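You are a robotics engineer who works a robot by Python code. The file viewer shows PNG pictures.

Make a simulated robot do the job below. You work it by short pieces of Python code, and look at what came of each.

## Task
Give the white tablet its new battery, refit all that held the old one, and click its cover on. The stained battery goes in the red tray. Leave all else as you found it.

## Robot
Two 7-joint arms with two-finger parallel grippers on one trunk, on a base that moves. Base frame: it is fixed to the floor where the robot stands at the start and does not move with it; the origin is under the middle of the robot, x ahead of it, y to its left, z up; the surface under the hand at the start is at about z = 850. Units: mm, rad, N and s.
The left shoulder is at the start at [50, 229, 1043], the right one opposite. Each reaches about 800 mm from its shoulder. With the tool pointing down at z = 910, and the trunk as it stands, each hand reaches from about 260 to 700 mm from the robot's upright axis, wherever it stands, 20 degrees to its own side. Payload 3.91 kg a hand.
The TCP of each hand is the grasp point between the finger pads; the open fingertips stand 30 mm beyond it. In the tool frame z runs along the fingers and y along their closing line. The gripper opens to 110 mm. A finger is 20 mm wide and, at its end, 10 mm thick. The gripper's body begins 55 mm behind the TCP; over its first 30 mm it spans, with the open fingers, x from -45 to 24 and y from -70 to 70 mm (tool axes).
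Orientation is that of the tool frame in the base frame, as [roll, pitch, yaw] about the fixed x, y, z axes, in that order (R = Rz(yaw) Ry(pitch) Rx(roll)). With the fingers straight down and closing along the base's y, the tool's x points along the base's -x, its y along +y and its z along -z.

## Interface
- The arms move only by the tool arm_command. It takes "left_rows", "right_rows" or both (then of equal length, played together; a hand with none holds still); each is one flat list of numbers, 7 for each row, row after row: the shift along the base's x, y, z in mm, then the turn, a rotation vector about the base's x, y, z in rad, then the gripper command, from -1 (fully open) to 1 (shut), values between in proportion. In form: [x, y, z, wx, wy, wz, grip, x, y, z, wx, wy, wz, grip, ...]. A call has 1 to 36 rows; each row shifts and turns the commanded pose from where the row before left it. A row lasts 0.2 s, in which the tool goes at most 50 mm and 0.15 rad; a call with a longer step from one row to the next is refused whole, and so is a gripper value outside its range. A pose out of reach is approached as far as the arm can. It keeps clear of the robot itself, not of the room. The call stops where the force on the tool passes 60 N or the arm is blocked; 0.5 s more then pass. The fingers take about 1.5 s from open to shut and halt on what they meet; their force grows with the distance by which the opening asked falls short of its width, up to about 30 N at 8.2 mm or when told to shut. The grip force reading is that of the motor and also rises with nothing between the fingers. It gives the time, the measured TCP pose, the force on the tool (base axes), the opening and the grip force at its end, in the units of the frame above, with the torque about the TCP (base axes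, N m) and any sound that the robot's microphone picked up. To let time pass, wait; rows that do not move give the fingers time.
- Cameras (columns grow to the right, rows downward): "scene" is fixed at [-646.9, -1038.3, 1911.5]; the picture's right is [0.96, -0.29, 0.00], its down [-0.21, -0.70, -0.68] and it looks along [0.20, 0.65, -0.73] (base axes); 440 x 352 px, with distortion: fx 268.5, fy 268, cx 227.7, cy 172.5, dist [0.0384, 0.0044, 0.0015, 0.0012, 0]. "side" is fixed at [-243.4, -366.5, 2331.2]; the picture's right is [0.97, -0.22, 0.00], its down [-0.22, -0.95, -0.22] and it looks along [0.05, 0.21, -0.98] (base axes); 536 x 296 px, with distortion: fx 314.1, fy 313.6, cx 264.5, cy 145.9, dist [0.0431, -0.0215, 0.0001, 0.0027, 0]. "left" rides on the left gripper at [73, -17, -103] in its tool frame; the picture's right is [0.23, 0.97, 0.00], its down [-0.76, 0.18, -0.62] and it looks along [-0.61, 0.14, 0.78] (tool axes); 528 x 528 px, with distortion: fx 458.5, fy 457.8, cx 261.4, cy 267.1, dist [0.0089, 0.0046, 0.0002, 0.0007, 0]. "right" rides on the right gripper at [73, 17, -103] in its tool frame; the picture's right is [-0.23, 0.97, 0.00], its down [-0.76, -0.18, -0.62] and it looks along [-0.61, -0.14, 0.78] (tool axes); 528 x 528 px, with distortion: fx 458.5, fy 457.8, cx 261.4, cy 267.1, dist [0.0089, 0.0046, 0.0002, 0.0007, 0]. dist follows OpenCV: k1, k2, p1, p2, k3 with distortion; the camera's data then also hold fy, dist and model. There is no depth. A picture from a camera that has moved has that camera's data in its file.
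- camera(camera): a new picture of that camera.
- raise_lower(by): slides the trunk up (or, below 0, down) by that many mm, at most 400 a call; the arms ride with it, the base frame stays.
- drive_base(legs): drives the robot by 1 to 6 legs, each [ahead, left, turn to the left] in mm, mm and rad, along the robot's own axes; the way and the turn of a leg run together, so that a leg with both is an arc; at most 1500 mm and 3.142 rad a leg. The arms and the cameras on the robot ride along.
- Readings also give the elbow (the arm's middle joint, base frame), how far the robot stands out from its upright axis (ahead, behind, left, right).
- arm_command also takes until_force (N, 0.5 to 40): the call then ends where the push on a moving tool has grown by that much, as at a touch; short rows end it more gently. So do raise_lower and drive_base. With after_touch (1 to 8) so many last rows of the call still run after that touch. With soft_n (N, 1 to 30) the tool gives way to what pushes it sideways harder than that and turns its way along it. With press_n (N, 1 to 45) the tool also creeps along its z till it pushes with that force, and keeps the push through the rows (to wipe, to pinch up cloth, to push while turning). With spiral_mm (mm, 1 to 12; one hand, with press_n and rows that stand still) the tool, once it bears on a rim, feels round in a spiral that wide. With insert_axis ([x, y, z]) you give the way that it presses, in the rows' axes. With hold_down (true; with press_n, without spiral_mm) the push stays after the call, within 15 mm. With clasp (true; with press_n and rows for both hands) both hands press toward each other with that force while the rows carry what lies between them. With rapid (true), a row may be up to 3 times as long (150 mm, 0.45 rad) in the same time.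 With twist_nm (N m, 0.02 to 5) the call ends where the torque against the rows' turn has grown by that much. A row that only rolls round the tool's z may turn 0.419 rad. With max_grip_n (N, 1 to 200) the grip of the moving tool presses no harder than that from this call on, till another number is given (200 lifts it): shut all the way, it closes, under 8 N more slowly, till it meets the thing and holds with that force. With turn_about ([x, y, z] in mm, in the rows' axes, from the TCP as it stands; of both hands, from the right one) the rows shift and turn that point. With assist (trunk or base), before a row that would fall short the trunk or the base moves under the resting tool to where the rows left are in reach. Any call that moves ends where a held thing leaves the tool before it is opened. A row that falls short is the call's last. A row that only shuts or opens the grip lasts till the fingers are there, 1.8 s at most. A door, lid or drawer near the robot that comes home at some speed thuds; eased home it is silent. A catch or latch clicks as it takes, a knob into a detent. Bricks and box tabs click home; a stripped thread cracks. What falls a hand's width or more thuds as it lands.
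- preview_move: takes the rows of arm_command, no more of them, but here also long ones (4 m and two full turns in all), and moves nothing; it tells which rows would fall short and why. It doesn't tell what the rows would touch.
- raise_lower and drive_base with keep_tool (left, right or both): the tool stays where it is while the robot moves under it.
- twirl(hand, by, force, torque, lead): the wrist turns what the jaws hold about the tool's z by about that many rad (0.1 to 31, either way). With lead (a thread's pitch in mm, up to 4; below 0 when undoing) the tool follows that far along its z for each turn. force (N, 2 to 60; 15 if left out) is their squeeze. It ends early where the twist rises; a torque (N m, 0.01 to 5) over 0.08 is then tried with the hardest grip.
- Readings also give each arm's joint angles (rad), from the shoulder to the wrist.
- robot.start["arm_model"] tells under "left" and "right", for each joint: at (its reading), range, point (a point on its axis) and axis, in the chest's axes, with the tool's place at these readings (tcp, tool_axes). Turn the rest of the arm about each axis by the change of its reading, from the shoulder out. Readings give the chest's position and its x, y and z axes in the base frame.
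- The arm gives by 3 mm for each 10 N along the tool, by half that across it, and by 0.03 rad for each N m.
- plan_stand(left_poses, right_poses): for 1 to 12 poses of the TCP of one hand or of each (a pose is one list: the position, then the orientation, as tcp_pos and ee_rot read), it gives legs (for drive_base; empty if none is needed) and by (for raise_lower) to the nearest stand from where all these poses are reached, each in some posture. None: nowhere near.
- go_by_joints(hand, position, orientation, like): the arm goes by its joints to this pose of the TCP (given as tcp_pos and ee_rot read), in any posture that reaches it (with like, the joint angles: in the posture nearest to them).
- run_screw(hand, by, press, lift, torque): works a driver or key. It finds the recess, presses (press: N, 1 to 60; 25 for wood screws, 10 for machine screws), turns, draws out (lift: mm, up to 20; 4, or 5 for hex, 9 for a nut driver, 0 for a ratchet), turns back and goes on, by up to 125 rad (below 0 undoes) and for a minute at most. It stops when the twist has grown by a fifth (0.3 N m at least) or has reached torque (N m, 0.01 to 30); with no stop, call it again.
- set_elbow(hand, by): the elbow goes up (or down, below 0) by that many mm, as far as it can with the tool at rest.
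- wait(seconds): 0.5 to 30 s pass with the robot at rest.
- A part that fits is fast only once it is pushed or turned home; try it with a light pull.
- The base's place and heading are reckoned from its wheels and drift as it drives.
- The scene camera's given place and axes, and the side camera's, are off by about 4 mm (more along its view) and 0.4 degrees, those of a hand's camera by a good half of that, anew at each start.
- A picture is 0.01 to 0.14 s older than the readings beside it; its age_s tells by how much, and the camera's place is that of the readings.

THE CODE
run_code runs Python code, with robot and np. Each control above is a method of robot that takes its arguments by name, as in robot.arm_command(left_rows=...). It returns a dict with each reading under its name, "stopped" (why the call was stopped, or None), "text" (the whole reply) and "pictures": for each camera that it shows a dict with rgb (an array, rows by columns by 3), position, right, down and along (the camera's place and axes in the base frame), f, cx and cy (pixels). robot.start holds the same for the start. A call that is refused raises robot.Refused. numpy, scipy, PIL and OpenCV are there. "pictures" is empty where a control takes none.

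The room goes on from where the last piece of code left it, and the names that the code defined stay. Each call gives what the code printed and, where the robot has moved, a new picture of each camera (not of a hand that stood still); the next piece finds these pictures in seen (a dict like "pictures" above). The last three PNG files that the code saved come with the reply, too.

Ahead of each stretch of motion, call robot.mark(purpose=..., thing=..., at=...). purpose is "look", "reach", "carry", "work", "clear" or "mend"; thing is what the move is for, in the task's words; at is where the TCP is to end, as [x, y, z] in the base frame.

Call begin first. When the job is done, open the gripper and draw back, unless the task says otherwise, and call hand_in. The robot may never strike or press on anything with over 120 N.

Request:
begin()

```text
The code runs in /workdir/runs/start0.
clock: 0.0
left_tcp_pos: [517.1, 174.2, 987.0]
left_ee_rot: [-3.141, -0.001, -3.141]
left_wrist_force: [-0.3, 0.3, 0.1]
left_wrist_torque: [0.0, -0.03, 0.0]
left_grip_width: 110.1
left_grasp_force: 0.0
left_joint angles: [1.637, 0.552, -1.239, 1.417, -1.571, 1.941, -2.267]
left_elbow: [322.5, 374.0, 1066.6]
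right_tcp_pos: [359.1, -210.9, 994.1]
right_ee_rot: [3.141, 0.001, -3.142]
right_wrist_force: [-0.4, 0.5, 0.0]
right_wrist_torque: [-0.01, -0.01, -0.02]
right_grip_width: 110.1
right_grasp_force: 0.1
right_joint angles: [1.567, 0.902, -1.056, 2.094, -1.3, 2.011, -1.888]
right_elbow: [256.9, -462.1, 1049.1]
trunk travel left (down, up): [-263.0, 240.0]
robot x, y, heading: [0.1, 1.0, 0.003]
stands out: [566.0, 295.0, 447.0, 530.0]
chest position: [-0.7, 0.2, 1042.9]
chest axes: [[1.0, 0.0, 0.0], [0.0, 1.0, 0.0], [0.0, 0.0, 1.0]]
at 0 s; pictures: scene, right, left, side
```

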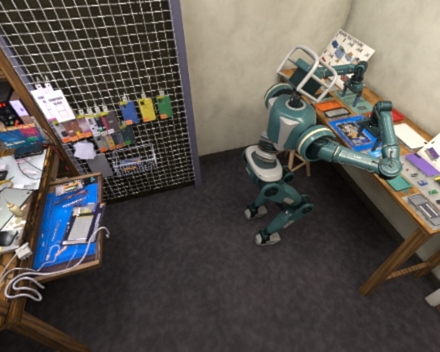

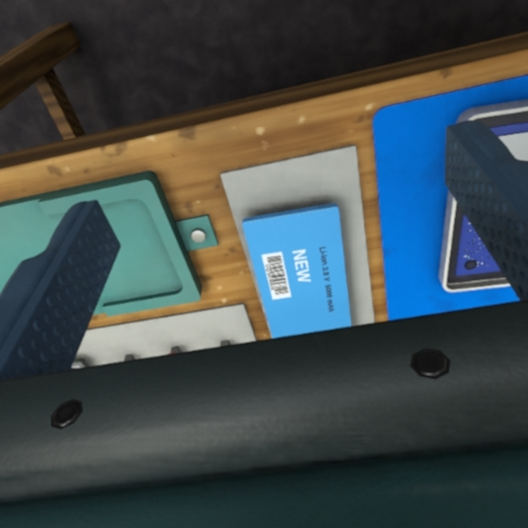

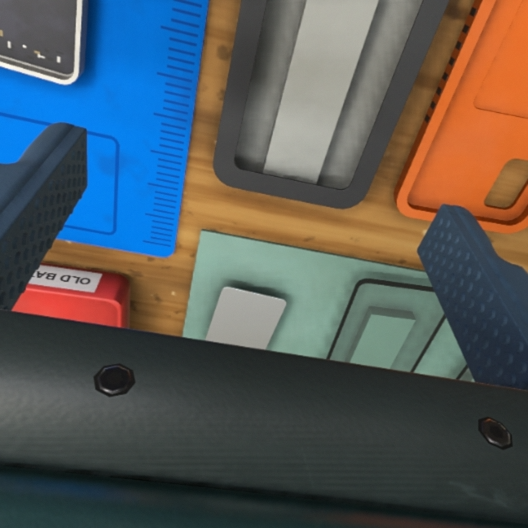

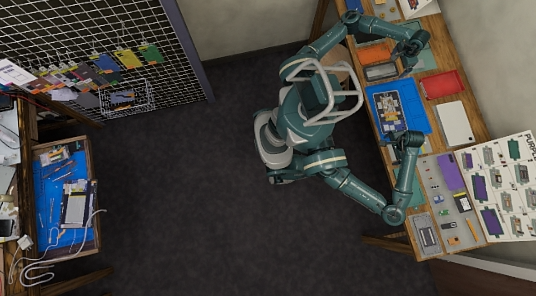

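```python
from PIL import Image
import cv2, json
print(robot.start.keys())
P=robot.start['pictures']
for k,v in P.items():
    print(k,{a:(b if a!='rgb' else b.shape) for a,b in v.items()})
def crop(p,box,s,name):
    im=Image.fromarray(p['rgb']).crop(box)
    im=im.resize((int(im.width*s),int(im.height*s)),Image.BICUBIC); im.save(name)
crop(P['side'],(340,0,536,296),4.5,'a.png')
crop(P['scene'],(280,20,440,260),5,'b.png')
print(robot.start['arm_model'])
```

```text
dict_keys(['stopped', 'text', 'clock', 'left_tcp_pos', 'left_ee_rot', 'left_wrist_force', 'left_wrist_torque', 'left_grip_width', 'left_grasp_force', 'left_joint angles', 'left_elbow', 'right_tcp_pos', 'right_ee_rot', 'right_wrist_force', 'right_wrist_torque', 'right_grip_width', 'right_grasp_force', 'right_joint angles', 'right_elbow', 'trunk travel left (down, up)', 'robot x, y, heading', 'stands out', 'chest position', 'chest axes', 'pictures', 'arm_model'])
scene {'position': array([ -646.9, -1038.3,  1911.5]), 'right': array([ 0.9567, -0.291 ,  0.    ]), 'down': array([-0.2136, -0.7022, -0.6792]), 'along': array([ 0.1977,  0.6498, -0.734 ]), 'f': 268.5, 'cx': 227.7, 'cy': 172.5, 'fy': 268.0, 'dist': array([0.0384, 0.0044, 0.0015, 0.0012, 0.    ]), 'model': 'radial', 'age_s': 0.038, 'rgb': (352, 440, 3)}
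right {'position': array([ 286.5, -192.9, 1097.8]), 'right': array([ 2.272e-01,  9.738e-01, -3.000e-04]), 'down': array([ 0.7623, -0.1777,  0.6224]), 'along': array([ 0.6061, -0.1417, -0.7827]), 'f': 458.5, 'cx': 261.4, 'cy': 267.1, 'fy': 457.8, 'dist': array([0.0089, 0.0046, 0.0002, 0.0007, 0.    ]), 'model': 'radial', 'age_s': 0.053, 'rgb': (528, 528, 3)}
left {'position': array([ 445.4,  156.7, 1087.1]), 'right': array([-0.2263,  0.9741, -0.0015]), 'down': array([0.7619, 0.1781, 0.6228]), 'along': array([ 0.6069,  0.1399, -0.7824]), 'f': 458.5, 'cx': 261.4, 'cy': 267.1, 'fy': 457.8, 'dist': array([0.0089, 0.0046, 0.0002, 0.0007, 0.    ]), 'model': 'radial', 'age_s': 0.038, 'rgb': (528, 528, 3)}
side {'position': array([-243.4, -366.5, 2331.2]), 'right': array([ 0.9747, -0.2233,  0.    ]), 'down': array([-0.2179, -0.951 , -0.2196]), 'along': array([ 0.049 ,  0.214 , -0.9756]), 'f': 314.1, 'cx': 264.5, 'cy': 145.9, 'fy': 313.6, 'dist': array([ 0.0431, -0.0215,  0.0001,  0.0027,  0.    ]), 'model': 'radial', 'age_s': 0.043, 'rgb': (296, 536, 3)}
{'left': {'at': [1.6366, 0.55135, -1.24006, 1.41651, -1.57062, 1.93993, -2.26718], 'range': [[-1.15192, 2.96706], [-0.40143, 2.56563], [-2.56563, 2.56563], [0.03491, 2.51327], [-2.86234, 2.86234], [-2.00713, 2.00713], [-3.00197, 3.00197]], 'point': [[50.0, 164.6, 0.0], [50.0, 229.0, 0.0], [129.0, 277.7, 5.2], [323.0, 375.3, 24.5], [395.7, 319.4, 59.2], [517.7, 173.4, 132.8], [517.7, 173.4, 77.8]], 'axis': [[0.0, -1.0, 0.0], [-0.0657, 0.0, 0.9978], [-0.85, -0.5238, -0.056], [0.2319, -0.2767, -0.9326], [-0.598, 0.7155, -0.361], [0.7672, 0.6414, 0.0004], [-0.0004, -0.0001, 1.0]], 'slides': [False, False, False, False, False, False, False], 'tcp': [517.8, 173.5, -57.2], 'tool_axes': [[-1.0, 0.0001, -0.0004], [0.0001, 1.0, 0.0001], [0.0004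, 0.0001, -1.0]]}, 'right': {'at': [1.56696, 0.90164, -1.05627, 2.09387, -1.29957, 2.00992, -1.88914], 'range': [[-1.15192, 2.96706], [-0.40143, 2.56563], [-2.56563, 2.56563], [0.03491, 2.51327], [-2.86234, 2.86234], [-2.00713, 2.00713], [-3.00197, 3.00197]], 'point': [[50.0, -164.6, 0.0], [50.0, -229.0, 0.0], [107.7, -301.9, -0.2], [256.0, -461.3, 9.0], [300.8, -387.0, 54.7], [358.6, -211.6, 141.5], [358.6, -211.6, 86.5]], 'axis': [[0.0, -1.0, 0.0], [-0.0039, 0.0, -1.0], [0.6204, -0.7843, -0.0024], [-0.3826, -0.3053, 0.872], [0.2832, 0.8596, 0.4252], [-0.9498, 0.3129, 0.0001], [-0.0001, 0.0001, -1.0]], 'slides': [False, False, False, False, False, False, False], 'tcp': [358.5, -211.6, -48.5], 'tool_axes': [[-1.0, -0.0002, 0.0001], [-0.0002, 1.0, 0.0001], [-0.0001, 0.0001, -1.0]]}}
at 0 s; pictures: a.png, b.png
```

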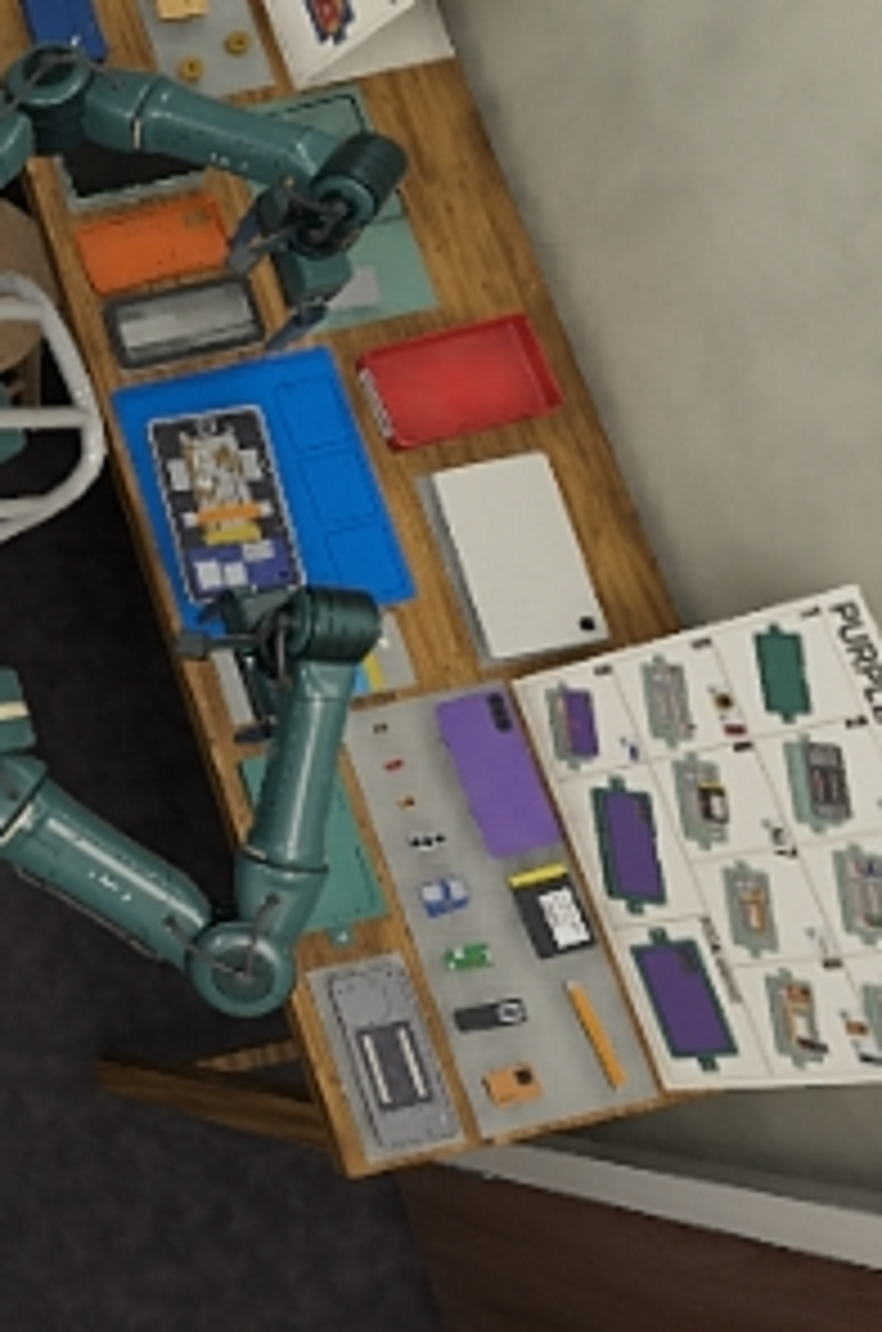

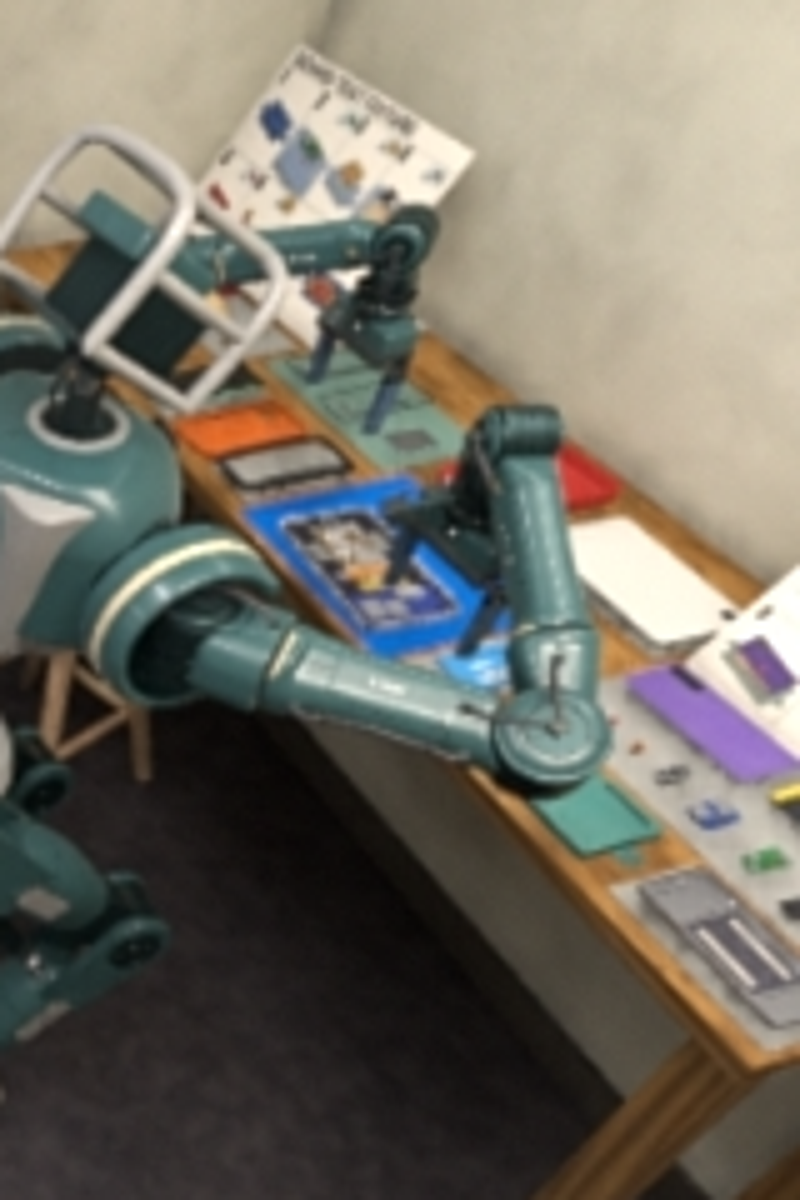

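```python
from scipy.spatial.transform import Rotation as Rot
from PIL import ImageDraw
def proj(p,X):
    X=np.asarray(X,float); d=X-p['position']
    x=d@p['right']; y=d@p['down']; z=d@p['along']
    x=x/z;y=y/z
    k1,k2,p1,p2,k3=p['dist']; r2=x*x+y*y; s=1+k1*r2+k2*r2*r2+k3*r2**3
    xd=x*s+2*p1*x*y+p2*(r2+2*x*x); yd=y*s+p1*(r2+2*y*y)+2*p2*x*y
    return np.stack([p['f']*xd+p['cx'],p['fy']*yd+p['cy']],-1)
def ray(p,u,v):
    K=np.array([[p['f'],0,p['cx']],[0,p['fy'],p['cy']],[0,0,1]])
    x,y=cv2.undistortPoints(np.array([[[u,v]]],float),K,np.array(p['dist']))[0,0]
    d=p['along']+x*p['right']+y*p['down']; return d/np.linalg.norm(d)
def hit(p,u,v,z):
    d=ray(p,u,v); return p['position']+d*(z-p['position'][2])/d[2]
def tri(obs):
    A=np.zeros((3,3));b=np.zeros(3)
    for p,u,v in obs:
        d=ray(p,u,v);M=np.eye(3)-np.outer(d,d);A+=M;b+=M@p['position']
    X=np.linalg.solve(A,b)
    return X,[np.round(proj(p,X)-[u,v],1) for p,u,v in obs]
def ortho(p,xr,yr,z,s,name=None,grid=20):
    # picture: up=+x, left=+y
    xs=np.arange(xr[1],xr[0],-1/s); ys=np.arange(yr[1],yr[0],-1/s)
    X,Y=np.meshgrid(xs,ys,indexing='ij')
    uv=proj(p,np.stack([X,Y,np.full_like(X,z)],-1)).astype(np.float32)
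    o=cv2.remap(p['rgb'],uv[...,0],uv[...,1],cv2.INTER_CUBIC)
    im=Image.fromarray(o); d=ImageDraw.Draw(im,'RGBA')
    if grid:
        for x in range(int(np.ceil(xr[0]/grid))*grid,int(xr[1])+1,grid):
            r=(xr[1]-x)*s; d.line([(0,r),(im.width,r)],fill=(255,255,0,60)); d.text((2,r+1),str(x),fill=(255,255,0,255))
        for y in range(int(np.ceil(yr[0]/grid))*grid,int(yr[1])+1,grid):
            c=(yr[1]-y)*s; d.line([(c,0),(c,im.height)],fill=(255,255,0,60)); d.text((c+2,2),str(y),fill=(255,255,0,255))
    if name: im.save(name)
    return im
def avg(cam,n=6):
    ps=[robot.camera(camera=cam)['pictures'][cam] for i in range(n)]
    p=dict(ps[-1]); p['rgb']=np.mean([q['rgb'].astype(float) for q in ps],0).round().astype(np.uint8); return p
S0=avg('side'); C0=avg('scene')
ortho(S0,(260,800),(-380,260),855,1.8,'a.png',50)
ortho(S0,(290,520),(-220,120),860,3.5,'b.png',20)
ortho(P['right'],(280,480),(-380,-80),858,4,'c.png',20)
```

```text
at 0 s; pictures: a.png, b.png, c.png
```

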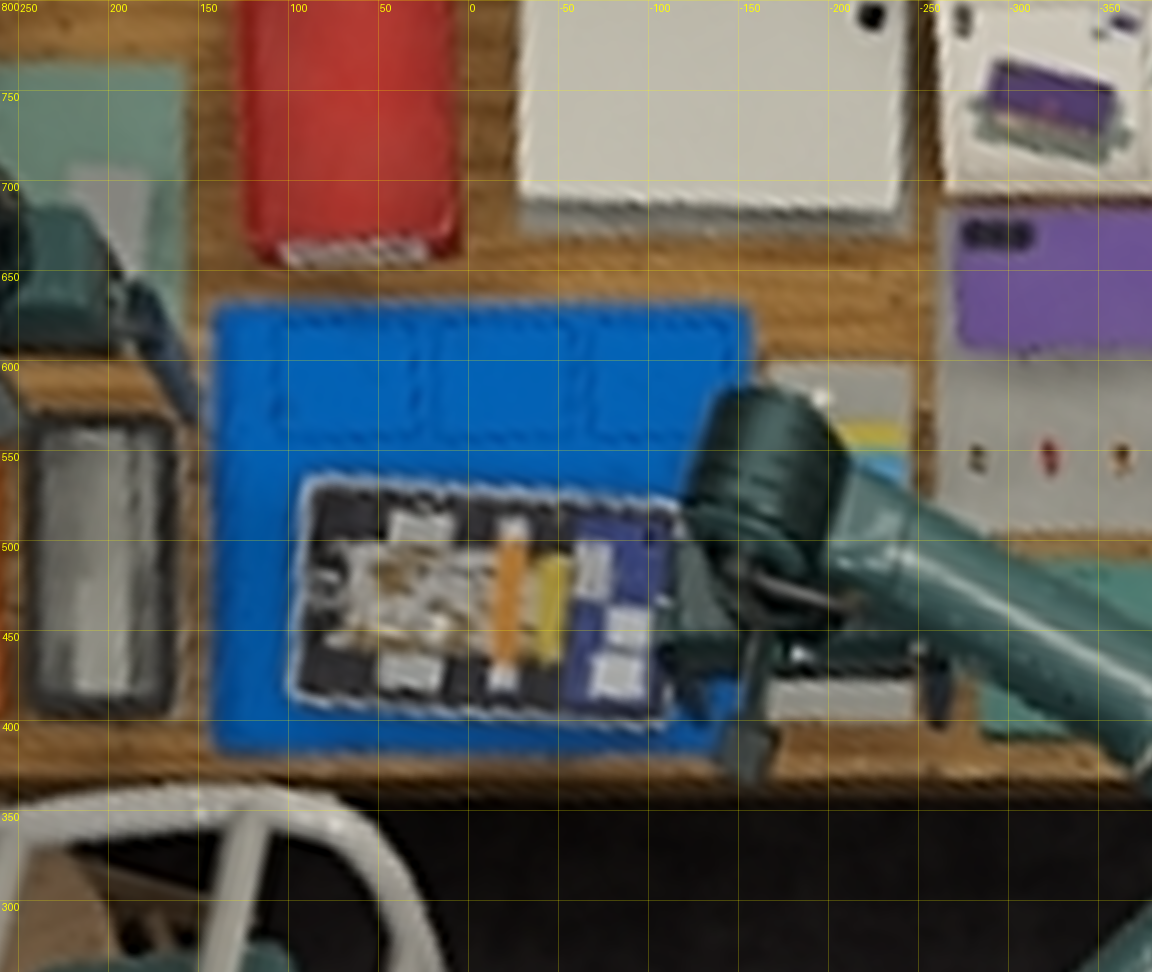

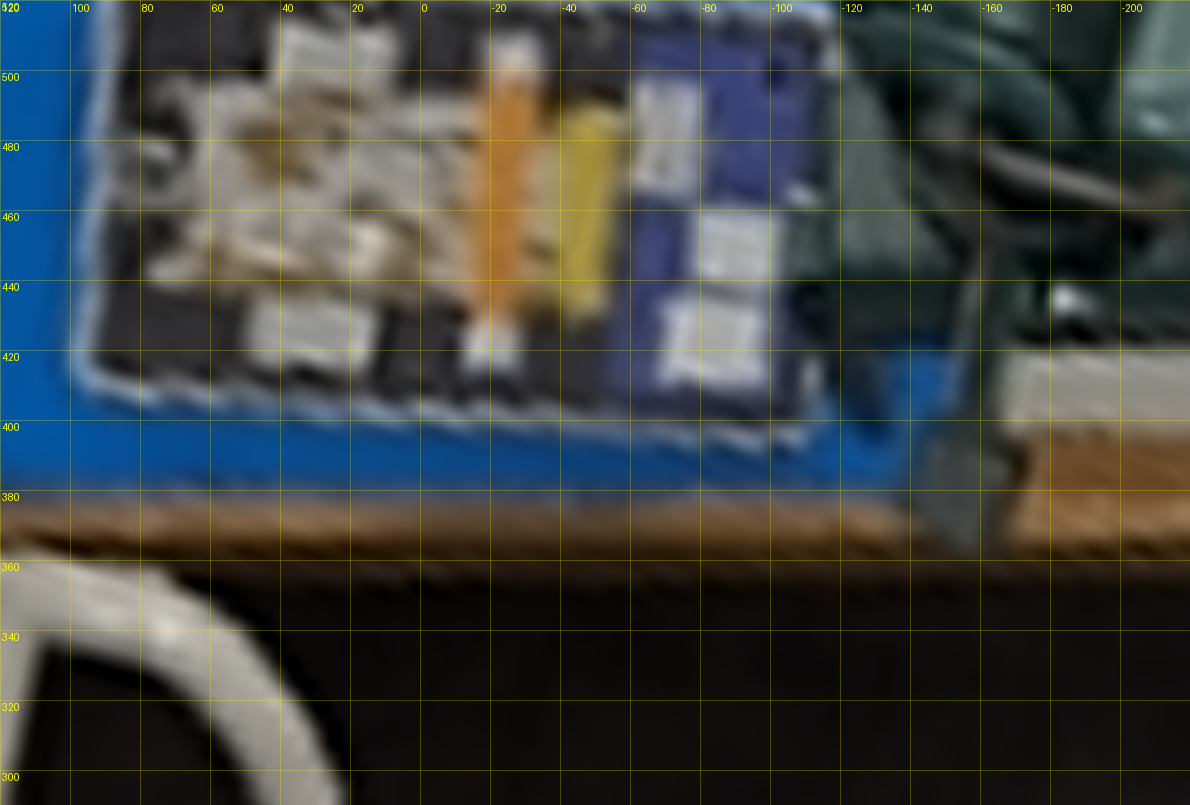

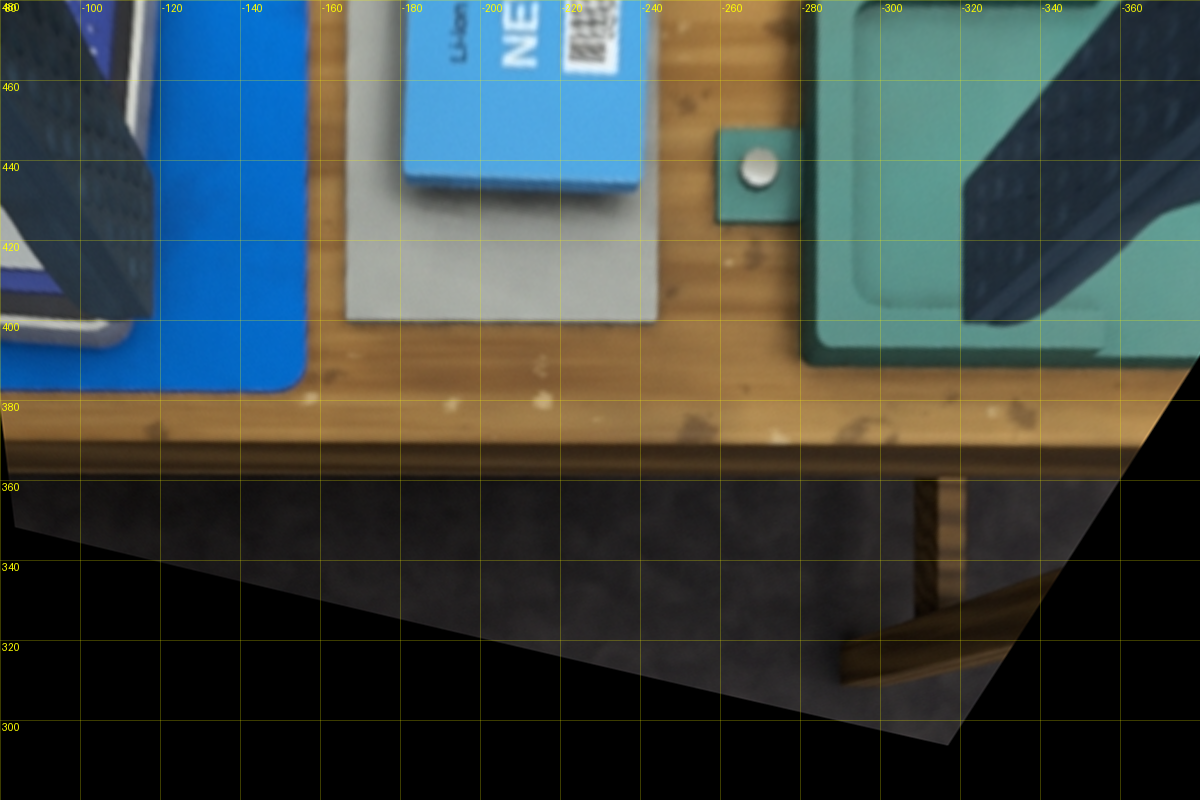

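```python
from scipy.spatial.transform import Slerp
ST={'last':robot.start}
GR={'left':-1.0,'right':-1.0}
def upd(r):
    ST['last']=r; return r
def pose(h):
    r=ST['last']; return np.array(r[h+'_tcp_pos'],float),Rot.from_euler('xyz',r[h+'_ee_rot'])
def down(yaw=0.0):
    # fingers down, closing along base y, then turned by yaw about base z
    return Rot.from_euler('z',yaw)*Rot.from_matrix(np.diag([-1.,1,-1]))
def g(w): return float(np.clip(1-2*w/110,-1,1))
def show(r,hs=('left','right')):
    print('t',r['clock'],'stopped',r['stopped'])
    for h in hs:
        print(h,r[h+'_tcp_pos'],r[h+'_ee_rot'],'F',r[h+'_wrist_force'],'T',r[h+'_wrist_torque'],'w',r[h+'_grip_width'],'gf',r[h+'_grasp_force'])
    for l in r['text'].split('\n'):
        if not any(l.startswith(k) for k in ('left_','right_','clock','trunk','robot x','stands','chest')): print('  >',l)
def path_rows(h,wps,speed=35,wspeed=0.12,n=None,start=None):
    # wps: list of (pos, rot or None, grip or None); smooth path through them with eased ends
    p0,R0=start if start else pose(h); g0=GR[h]
    Ps=[p0];Rs=[R0];Gs=[g0]
    for w in wps:
        w=list(w)+[None]*(3-len(w))
        Ps.append(np.array(w[0],float)); Rs.append(w[1] if w[1] is not None else Rs[-1]); Gs.append(w[2] if w[2] is not None else Gs[-1])
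    L=[max(np.linalg.norm(Ps[i+1]-Ps[i])/speed,(Rs[i+1]*Rs[i].inv()).magnitude()/wspeed,1e-3) for i in range(len(wps))]
    T=np.concatenate([[0],np.cumsum(L)])
    if n is None: n=int(np.ceil(T[-1]))+2
    v=np.ones(n)
    if n>=5: v[0]=v[-1]=0.35; v[1]=v[-2]=0.75
    elif n>=3: v[0]=v[-1]=0.5
    s=np.clip(np.cumsum(v)/v.sum()*T[-1],0,T[-1])
    sl=Slerp(T,Rot.concatenate(Rs)); Ps=np.array(Ps)
    rows=[];pp=p0;Rp=R0
    for t in s:
        p=np.array([np.interp(t,T,Ps[:,k]) for k in range(3)]);R=sl(t)
        rows.append(list(p-pp)+list((R*Rp.inv()).as_rotvec())+[float(np.interp(t,T,Gs))]);pp=p;Rp=R
    return rows
def flat(rows): return [float(x) for r in rows for x in r]
def send(h,rows,**kw):
    r=None
    for i in range(0,len(rows),36):
        r=upd(robot.arm_command(**{h+'_rows':flat(rows[i:i+36])},**kw))
        GR[h]=rows[min(i+35,len(rows)-1)][6]
        if r['stopped']: break
    return r
def move(h,wps,speed=35,wspeed=0.12,**kw):
    r=send(h,path_rows(h,wps,speed,wspeed),**kw); show(r,(h,)); return r
def prev(h,wps,**kw):
    rows=path_rows(h,wps,**kw)
    if len(rows)>36: rows=path_rows(h,wps,n=36)
    print(robot.preview_move(**{h+'_rows':flat(rows)})['text'])
prev('left',[([470,15,955],down(0))])
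robot.mark(purpose='reach',thing='parts that hold the stained battery in the white tablet',at=[470,15,955])
r=move('left',[([470,15,955],down(0))])
L1=avg('left')
crop(L1,(0,0,528,400),2.4,'a.png')
```

```text
every row is in reach
t 1.8 stopped None
left [470.4, 13.0, 952.4] [3.14, -0.001, -3.141] F [-0.2, -0.3, -0.6] T [-0.05, 0.0, 0.03] w 110.1 gf 0.1
  > left joints allow a turn about the tool's z of: [1.047, -5.411]
at 2 s; pictures: scene, left, side, a.png
```

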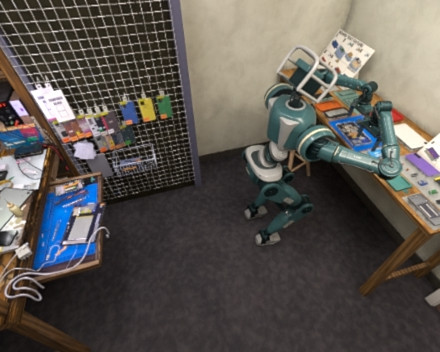

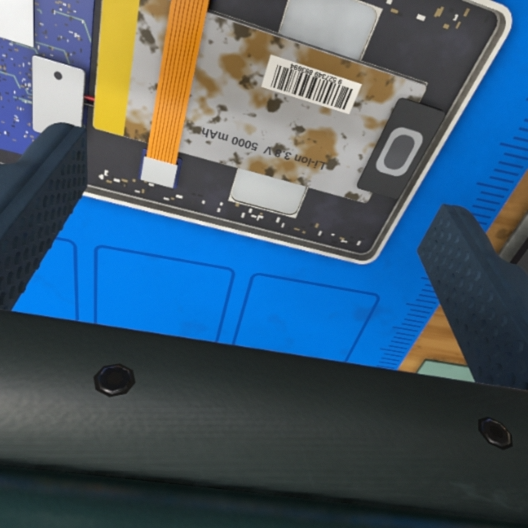

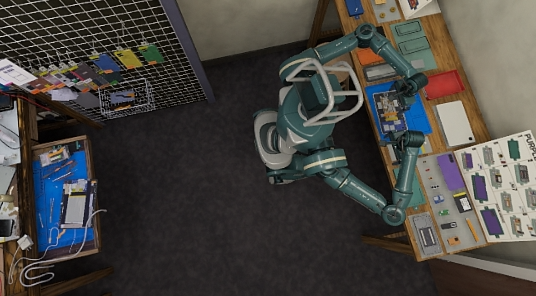

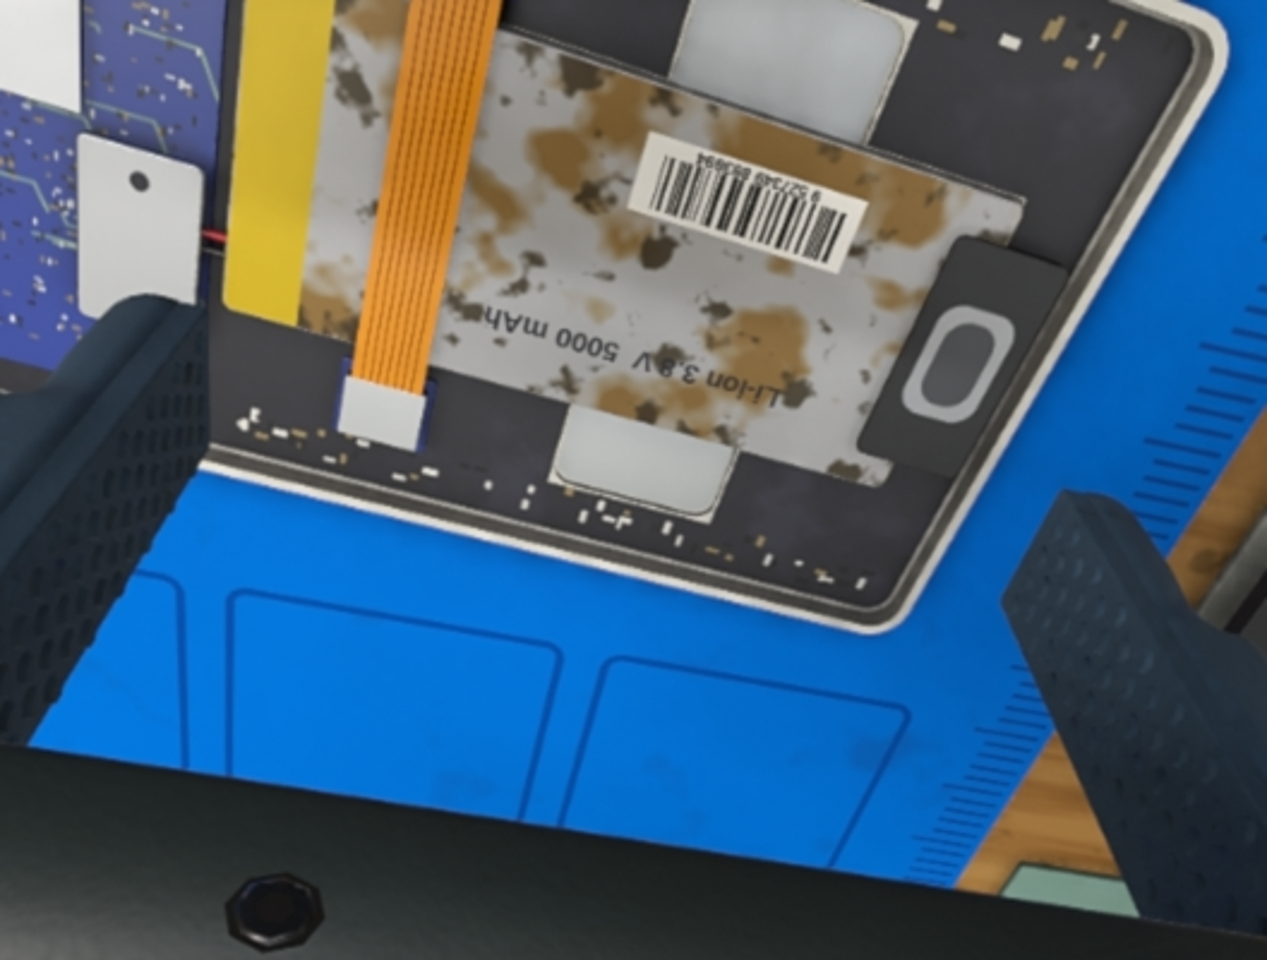

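```python
ortho(L1,(400,560),(-110,120),860,5.5,'a.png',10)
crop(L1,(0,0,220,220),5.5,'b.png')
crop(L1,(300,50,500,280),5.5,'c.png')
print(L1['position'],ST['last']['text'])
```

```text
[ 397.5   -3.6 1052.2] clock: 1.8
left_tcp_pos: [470.4, 13.0, 952.4]
left_ee_rot: [3.14, -0.001, -3.141]
left_wrist_force: [-0.2, -0.3, -0.6]
left_wrist_torque: [-0.05, 0.0, 0.03]
left_grip_width: 110.1
left_grasp_force: 0.1
left_joint angles: [1.73, 0.243, -1.468, 1.449, -1.433, 1.73, -1.916]
left_elbow: [352.5, 283.2, 1093.8]
right_tcp_pos: [359.2, -211.0, 994.1]
right_ee_rot: [3.141, 0.001, -3.142]
right_wrist_force: [0.4, -0.8, -0.1]
right_wrist_torque: [0.02, 0.02, 0.0]
right_grip_width: 110.1
right_grasp_force: 0.1
right_joint angles: [1.569, 0.901, -1.056, 2.093, -1.299, 2.011, -1.888]
right_elbow: [256.9, -462.1, 1049.1]
left joints allow a turn about the tool's z of: [1.047, -5.411]
trunk travel left (down, up): [-263.0, 240.0]
robot x, y, heading: [0.1, 1.0, 0.003]
stands out: [516.0, 295.0, 345.0, 530.0]
chest position: [0.0, 0.1, 1042.5]
chest axes: [[1.0, 0.0, 0.0], [0.0, 1.0, 0.0002], [0.0, -0.0002, 1.0]]
at 2 s; pictures: a.png, b.png, c.png
```

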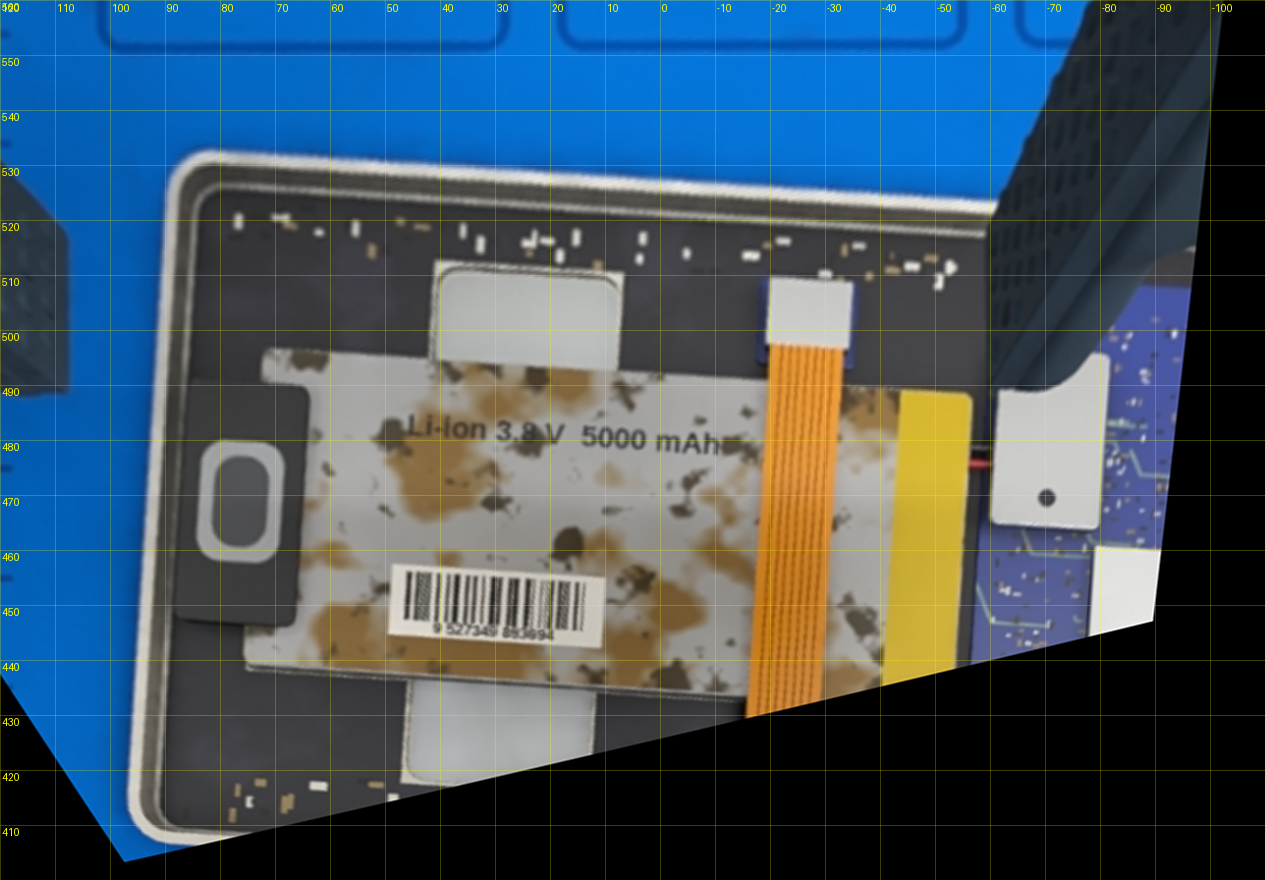

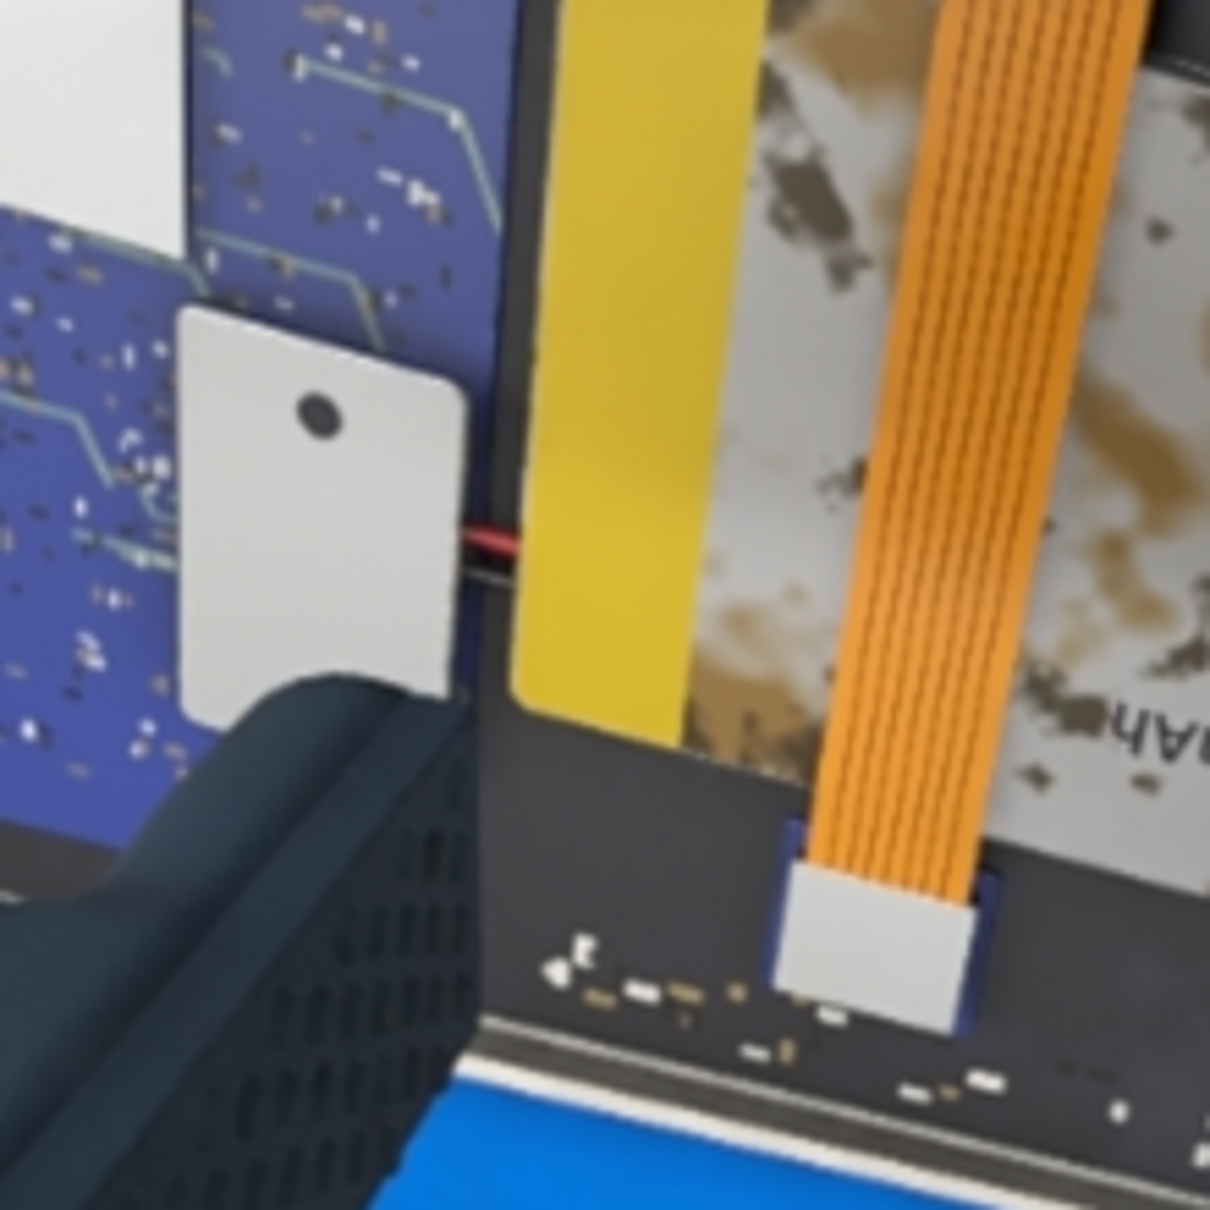

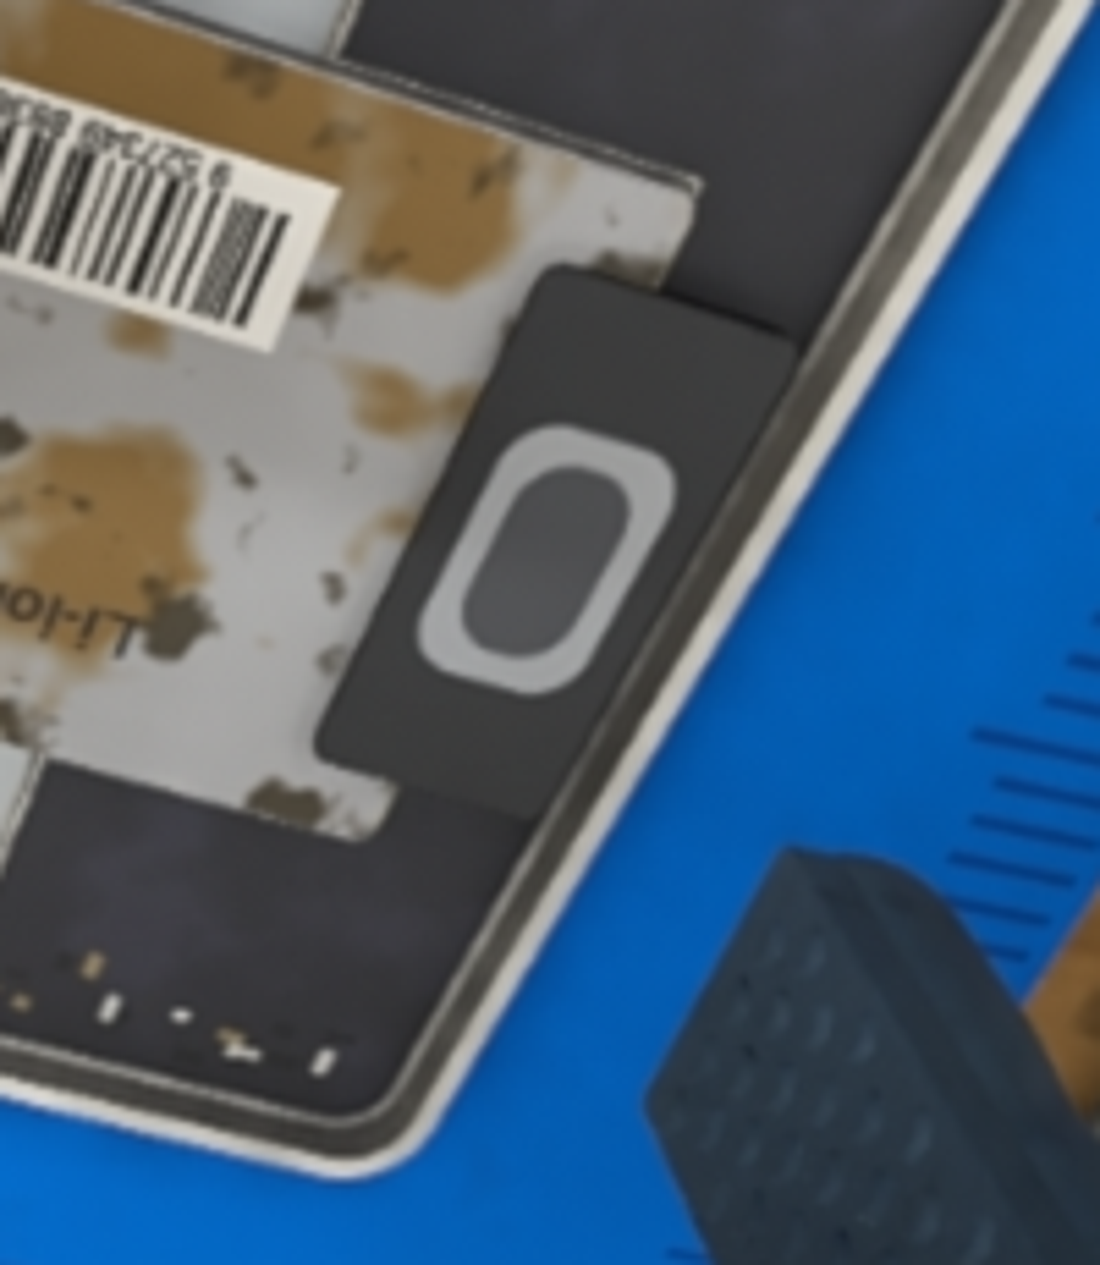

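```python
def snap(h,n=6):
    rs=[robot.camera(camera=h) for i in range(n)]
    p=dict(rs[-1]['pictures'][h]); p['rgb']=np.mean([q['pictures'][h]['rgb'].astype(float) for q in rs],0).round().astype(np.uint8)
    r=ST['last']; p['tcp']=np.array(r[h+'_tcp_pos']); p['R']=Rot.from_euler('xyz',r[h+'_ee_rot']); p['w']=r[h+'_grip_width']; p['q']=r[h+'_joint angles']
    return p
q=robot.camera(camera='left'); print(q.keys(), q['text'])
L1=snap('left'); R0=snap('right'); L0=P['left']
def zoom(p,box,s,name=None,pts=None,step=10):
    im=Image.fromarray(p['rgb']).crop(box); im=im.resize((int(im.width*s),int(im.height*s)),Image.BICUBIC)
    d=ImageDraw.Draw(im,'RGBA')
    if step:
        for u in range((box[0]//step+1)*step,box[2],step):
            c=(u+.5-box[0])*s; d.line([(c,0),(c,8)],fill=(255,255,0,255)); d.text((c+2,8),str(u),fill=(255,255,0,255))
        for v in range((box[1]//step+1)*step,box[3],step):
            c=(v+.5-box[1])*s; d.line([(0,c),(8,c)],fill=(255,255,0,255)); d.text((10,c-4),str(v),fill=(255,255,0,255))
    if pts is not None:
        for u,v in proj(p,np.array(pts,float)):
            a=(u+.5-box[0])*s;b=(v+.5-box[1])*s; d.ellipse([a-2.5,b-2.5,a+2.5,b+2.5],fill=(255,0,0,255))
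    if name: im.save(name)
    return im
def hcat(ims,name):
    W=sum(i.width for i in ims);H=max(i.height for i in ims);o=Image.new('RGB',(W,H));x=0
    for i in ims: o.paste(i,(x,0));x+=i.width
    o.save(name)
def tips(p):
    w=p['w']/2
    return p['tcp']+p['R'].apply([[a,b*(w+c),z] for a in(-10,10) for b in(-1,1) for c,z in((0,30),(10,30),(0,0))])
def bright(p,gm=0.6):
    q=dict(p); q['rgb']=(255*(p['rgb']/255.)**gm).astype(np.uint8); return q
hcat([zoom(bright(L1),(0,100,120,260),5,None,tips(L1)),zoom(bright(L1),(400,180,520,340),5,None,tips(L1))],'a.png')
hcat([zoom(bright(R0),(20,180,140,340),5,None,tips(R0)),zoom(bright(R0),(408,100,528,260),5,None,tips(R0))],'b.png')
hcat([zoom(L0,(0,0,100,100),6),zoom(L1,(290,180,390,280),6)],'c.png')
for p in (L1,R0): print(p['R'].inv().apply(p['position']-p['tcp']),p['R'].inv().apply([p['right'],p['down'],p['along']]))
```

```text
dict_keys(['stopped', 'text', 'taken', 'pictures']) taken
[ 73.00958877 -16.39794108 -99.75328303] [[ 2.28524557e-01  9.73536556e-01  1.79029894e-04]
 [-7.60280778e-01  1.78544198e-01 -6.24677026e-01]
 [-6.08166350e-01  1.42596502e-01  7.80920321e-01]]
[  72.60358987   18.0318825  -103.76198703] [[-0.22680289  0.97389199  0.00110398]
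 [-0.7628943  -0.17692106 -0.62174238]
 [-0.60547477 -0.1419172   0.7831219 ]]
at 2 s; pictures: a.png, b.png, c.png
```

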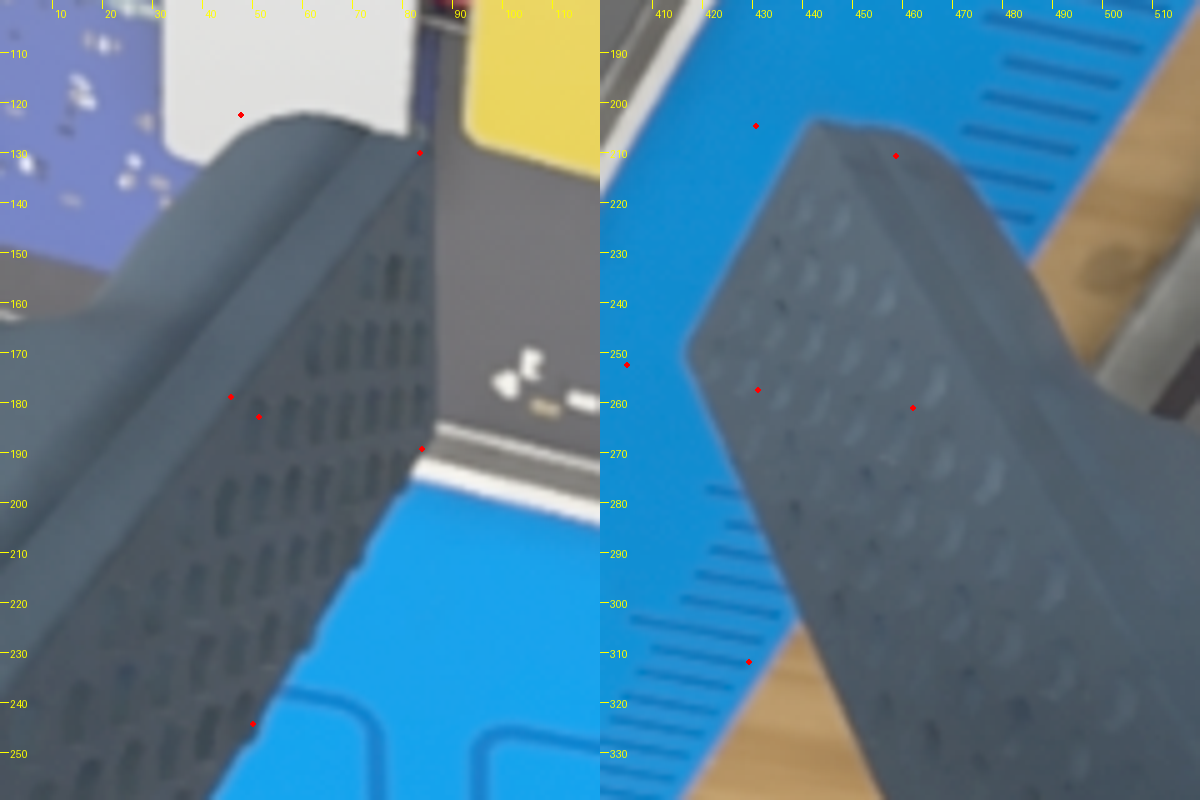

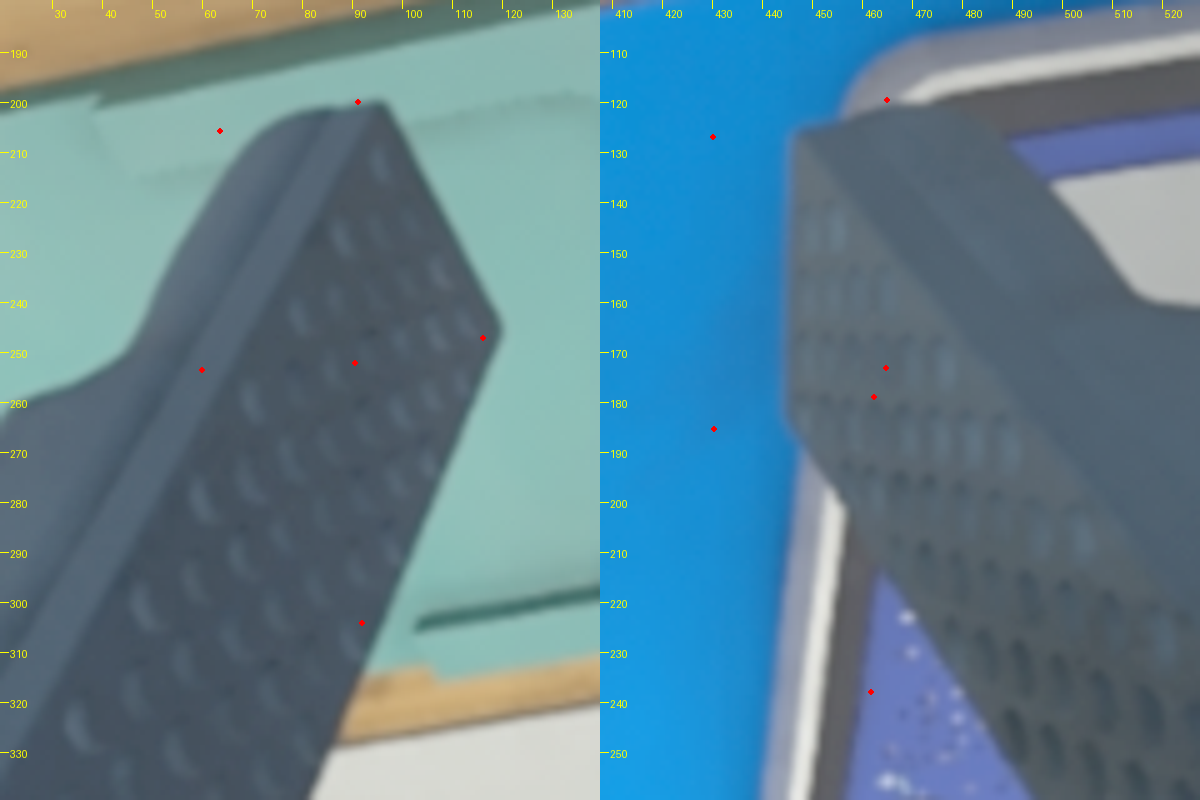

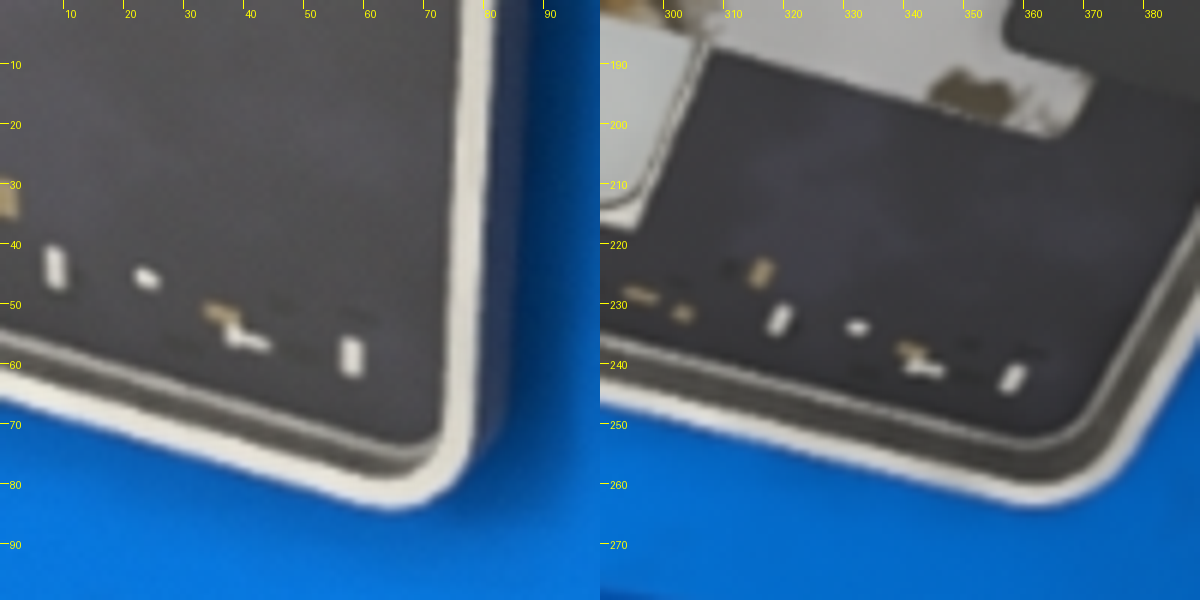

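```python
for a,b in [((58.0,58.8),(358.2,242.4)),((23.9,45.7),(332.2,234.0)),((8.7,44.0),(319.3,232.7))]:
    print(tri([(L0,*a),(L1,*b)]))
hcat([zoom(L0,(80,200,220,280),4.5),zoom(L1,(340,270,480,390),4.5)],'a.png')
S1=avg('side',10); C1=avg('scene',10)
hcat([zoom(S1,(410,60,490,160),8),zoom(C1,(375,95,440,165),9)],'b.png')
AM=robot.start['arm_model']
def fk(h,r):
    m=AM[h]; q=np.array(r[h+'_joint angles'])-m['at']
    p=np.array(m['tcp']); A=np.array(m['tool_axes']).T
    for i in range(6,-1,-1):
        Rr=Rot.from_rotvec(np.array(m['axis'][i])/np.linalg.norm(m['axis'][i])*q[i]); c=np.array(m['point'][i])
        p=c+Rr.apply(p-c); A=Rr.as_matrix()@A
    return np.array(r['chest position'])+np.array(r['chest axes']).T@p
print(fk('left',robot.start),fk('left',ST['last']),fk('right',robot.start),fk('right',ST['last']))
```

```text
(array([522.1098613 ,  77.21636251, 858.11129283]), [array([ 1. , -2.2]), array([-1.2,  1.8])])
(array([519.93813093,  62.30858174, 858.26084349]), [array([ 0.9, -2. ]), array([-1. ,  1.6])])
(array([520.77125862,  55.63634838, 858.19533421]), [array([ 1. , -2.1]), array([-1.1,  1.7])])
[517.02713173 174.04125239 986.20271224] [470.36189179  13.14792004 952.77745492] [ 357.79834875 -211.71235285  994.47229864] [ 358.6140147  -211.50772255  994.71145281]
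at 2 s; pictures: a.png, b.png
```

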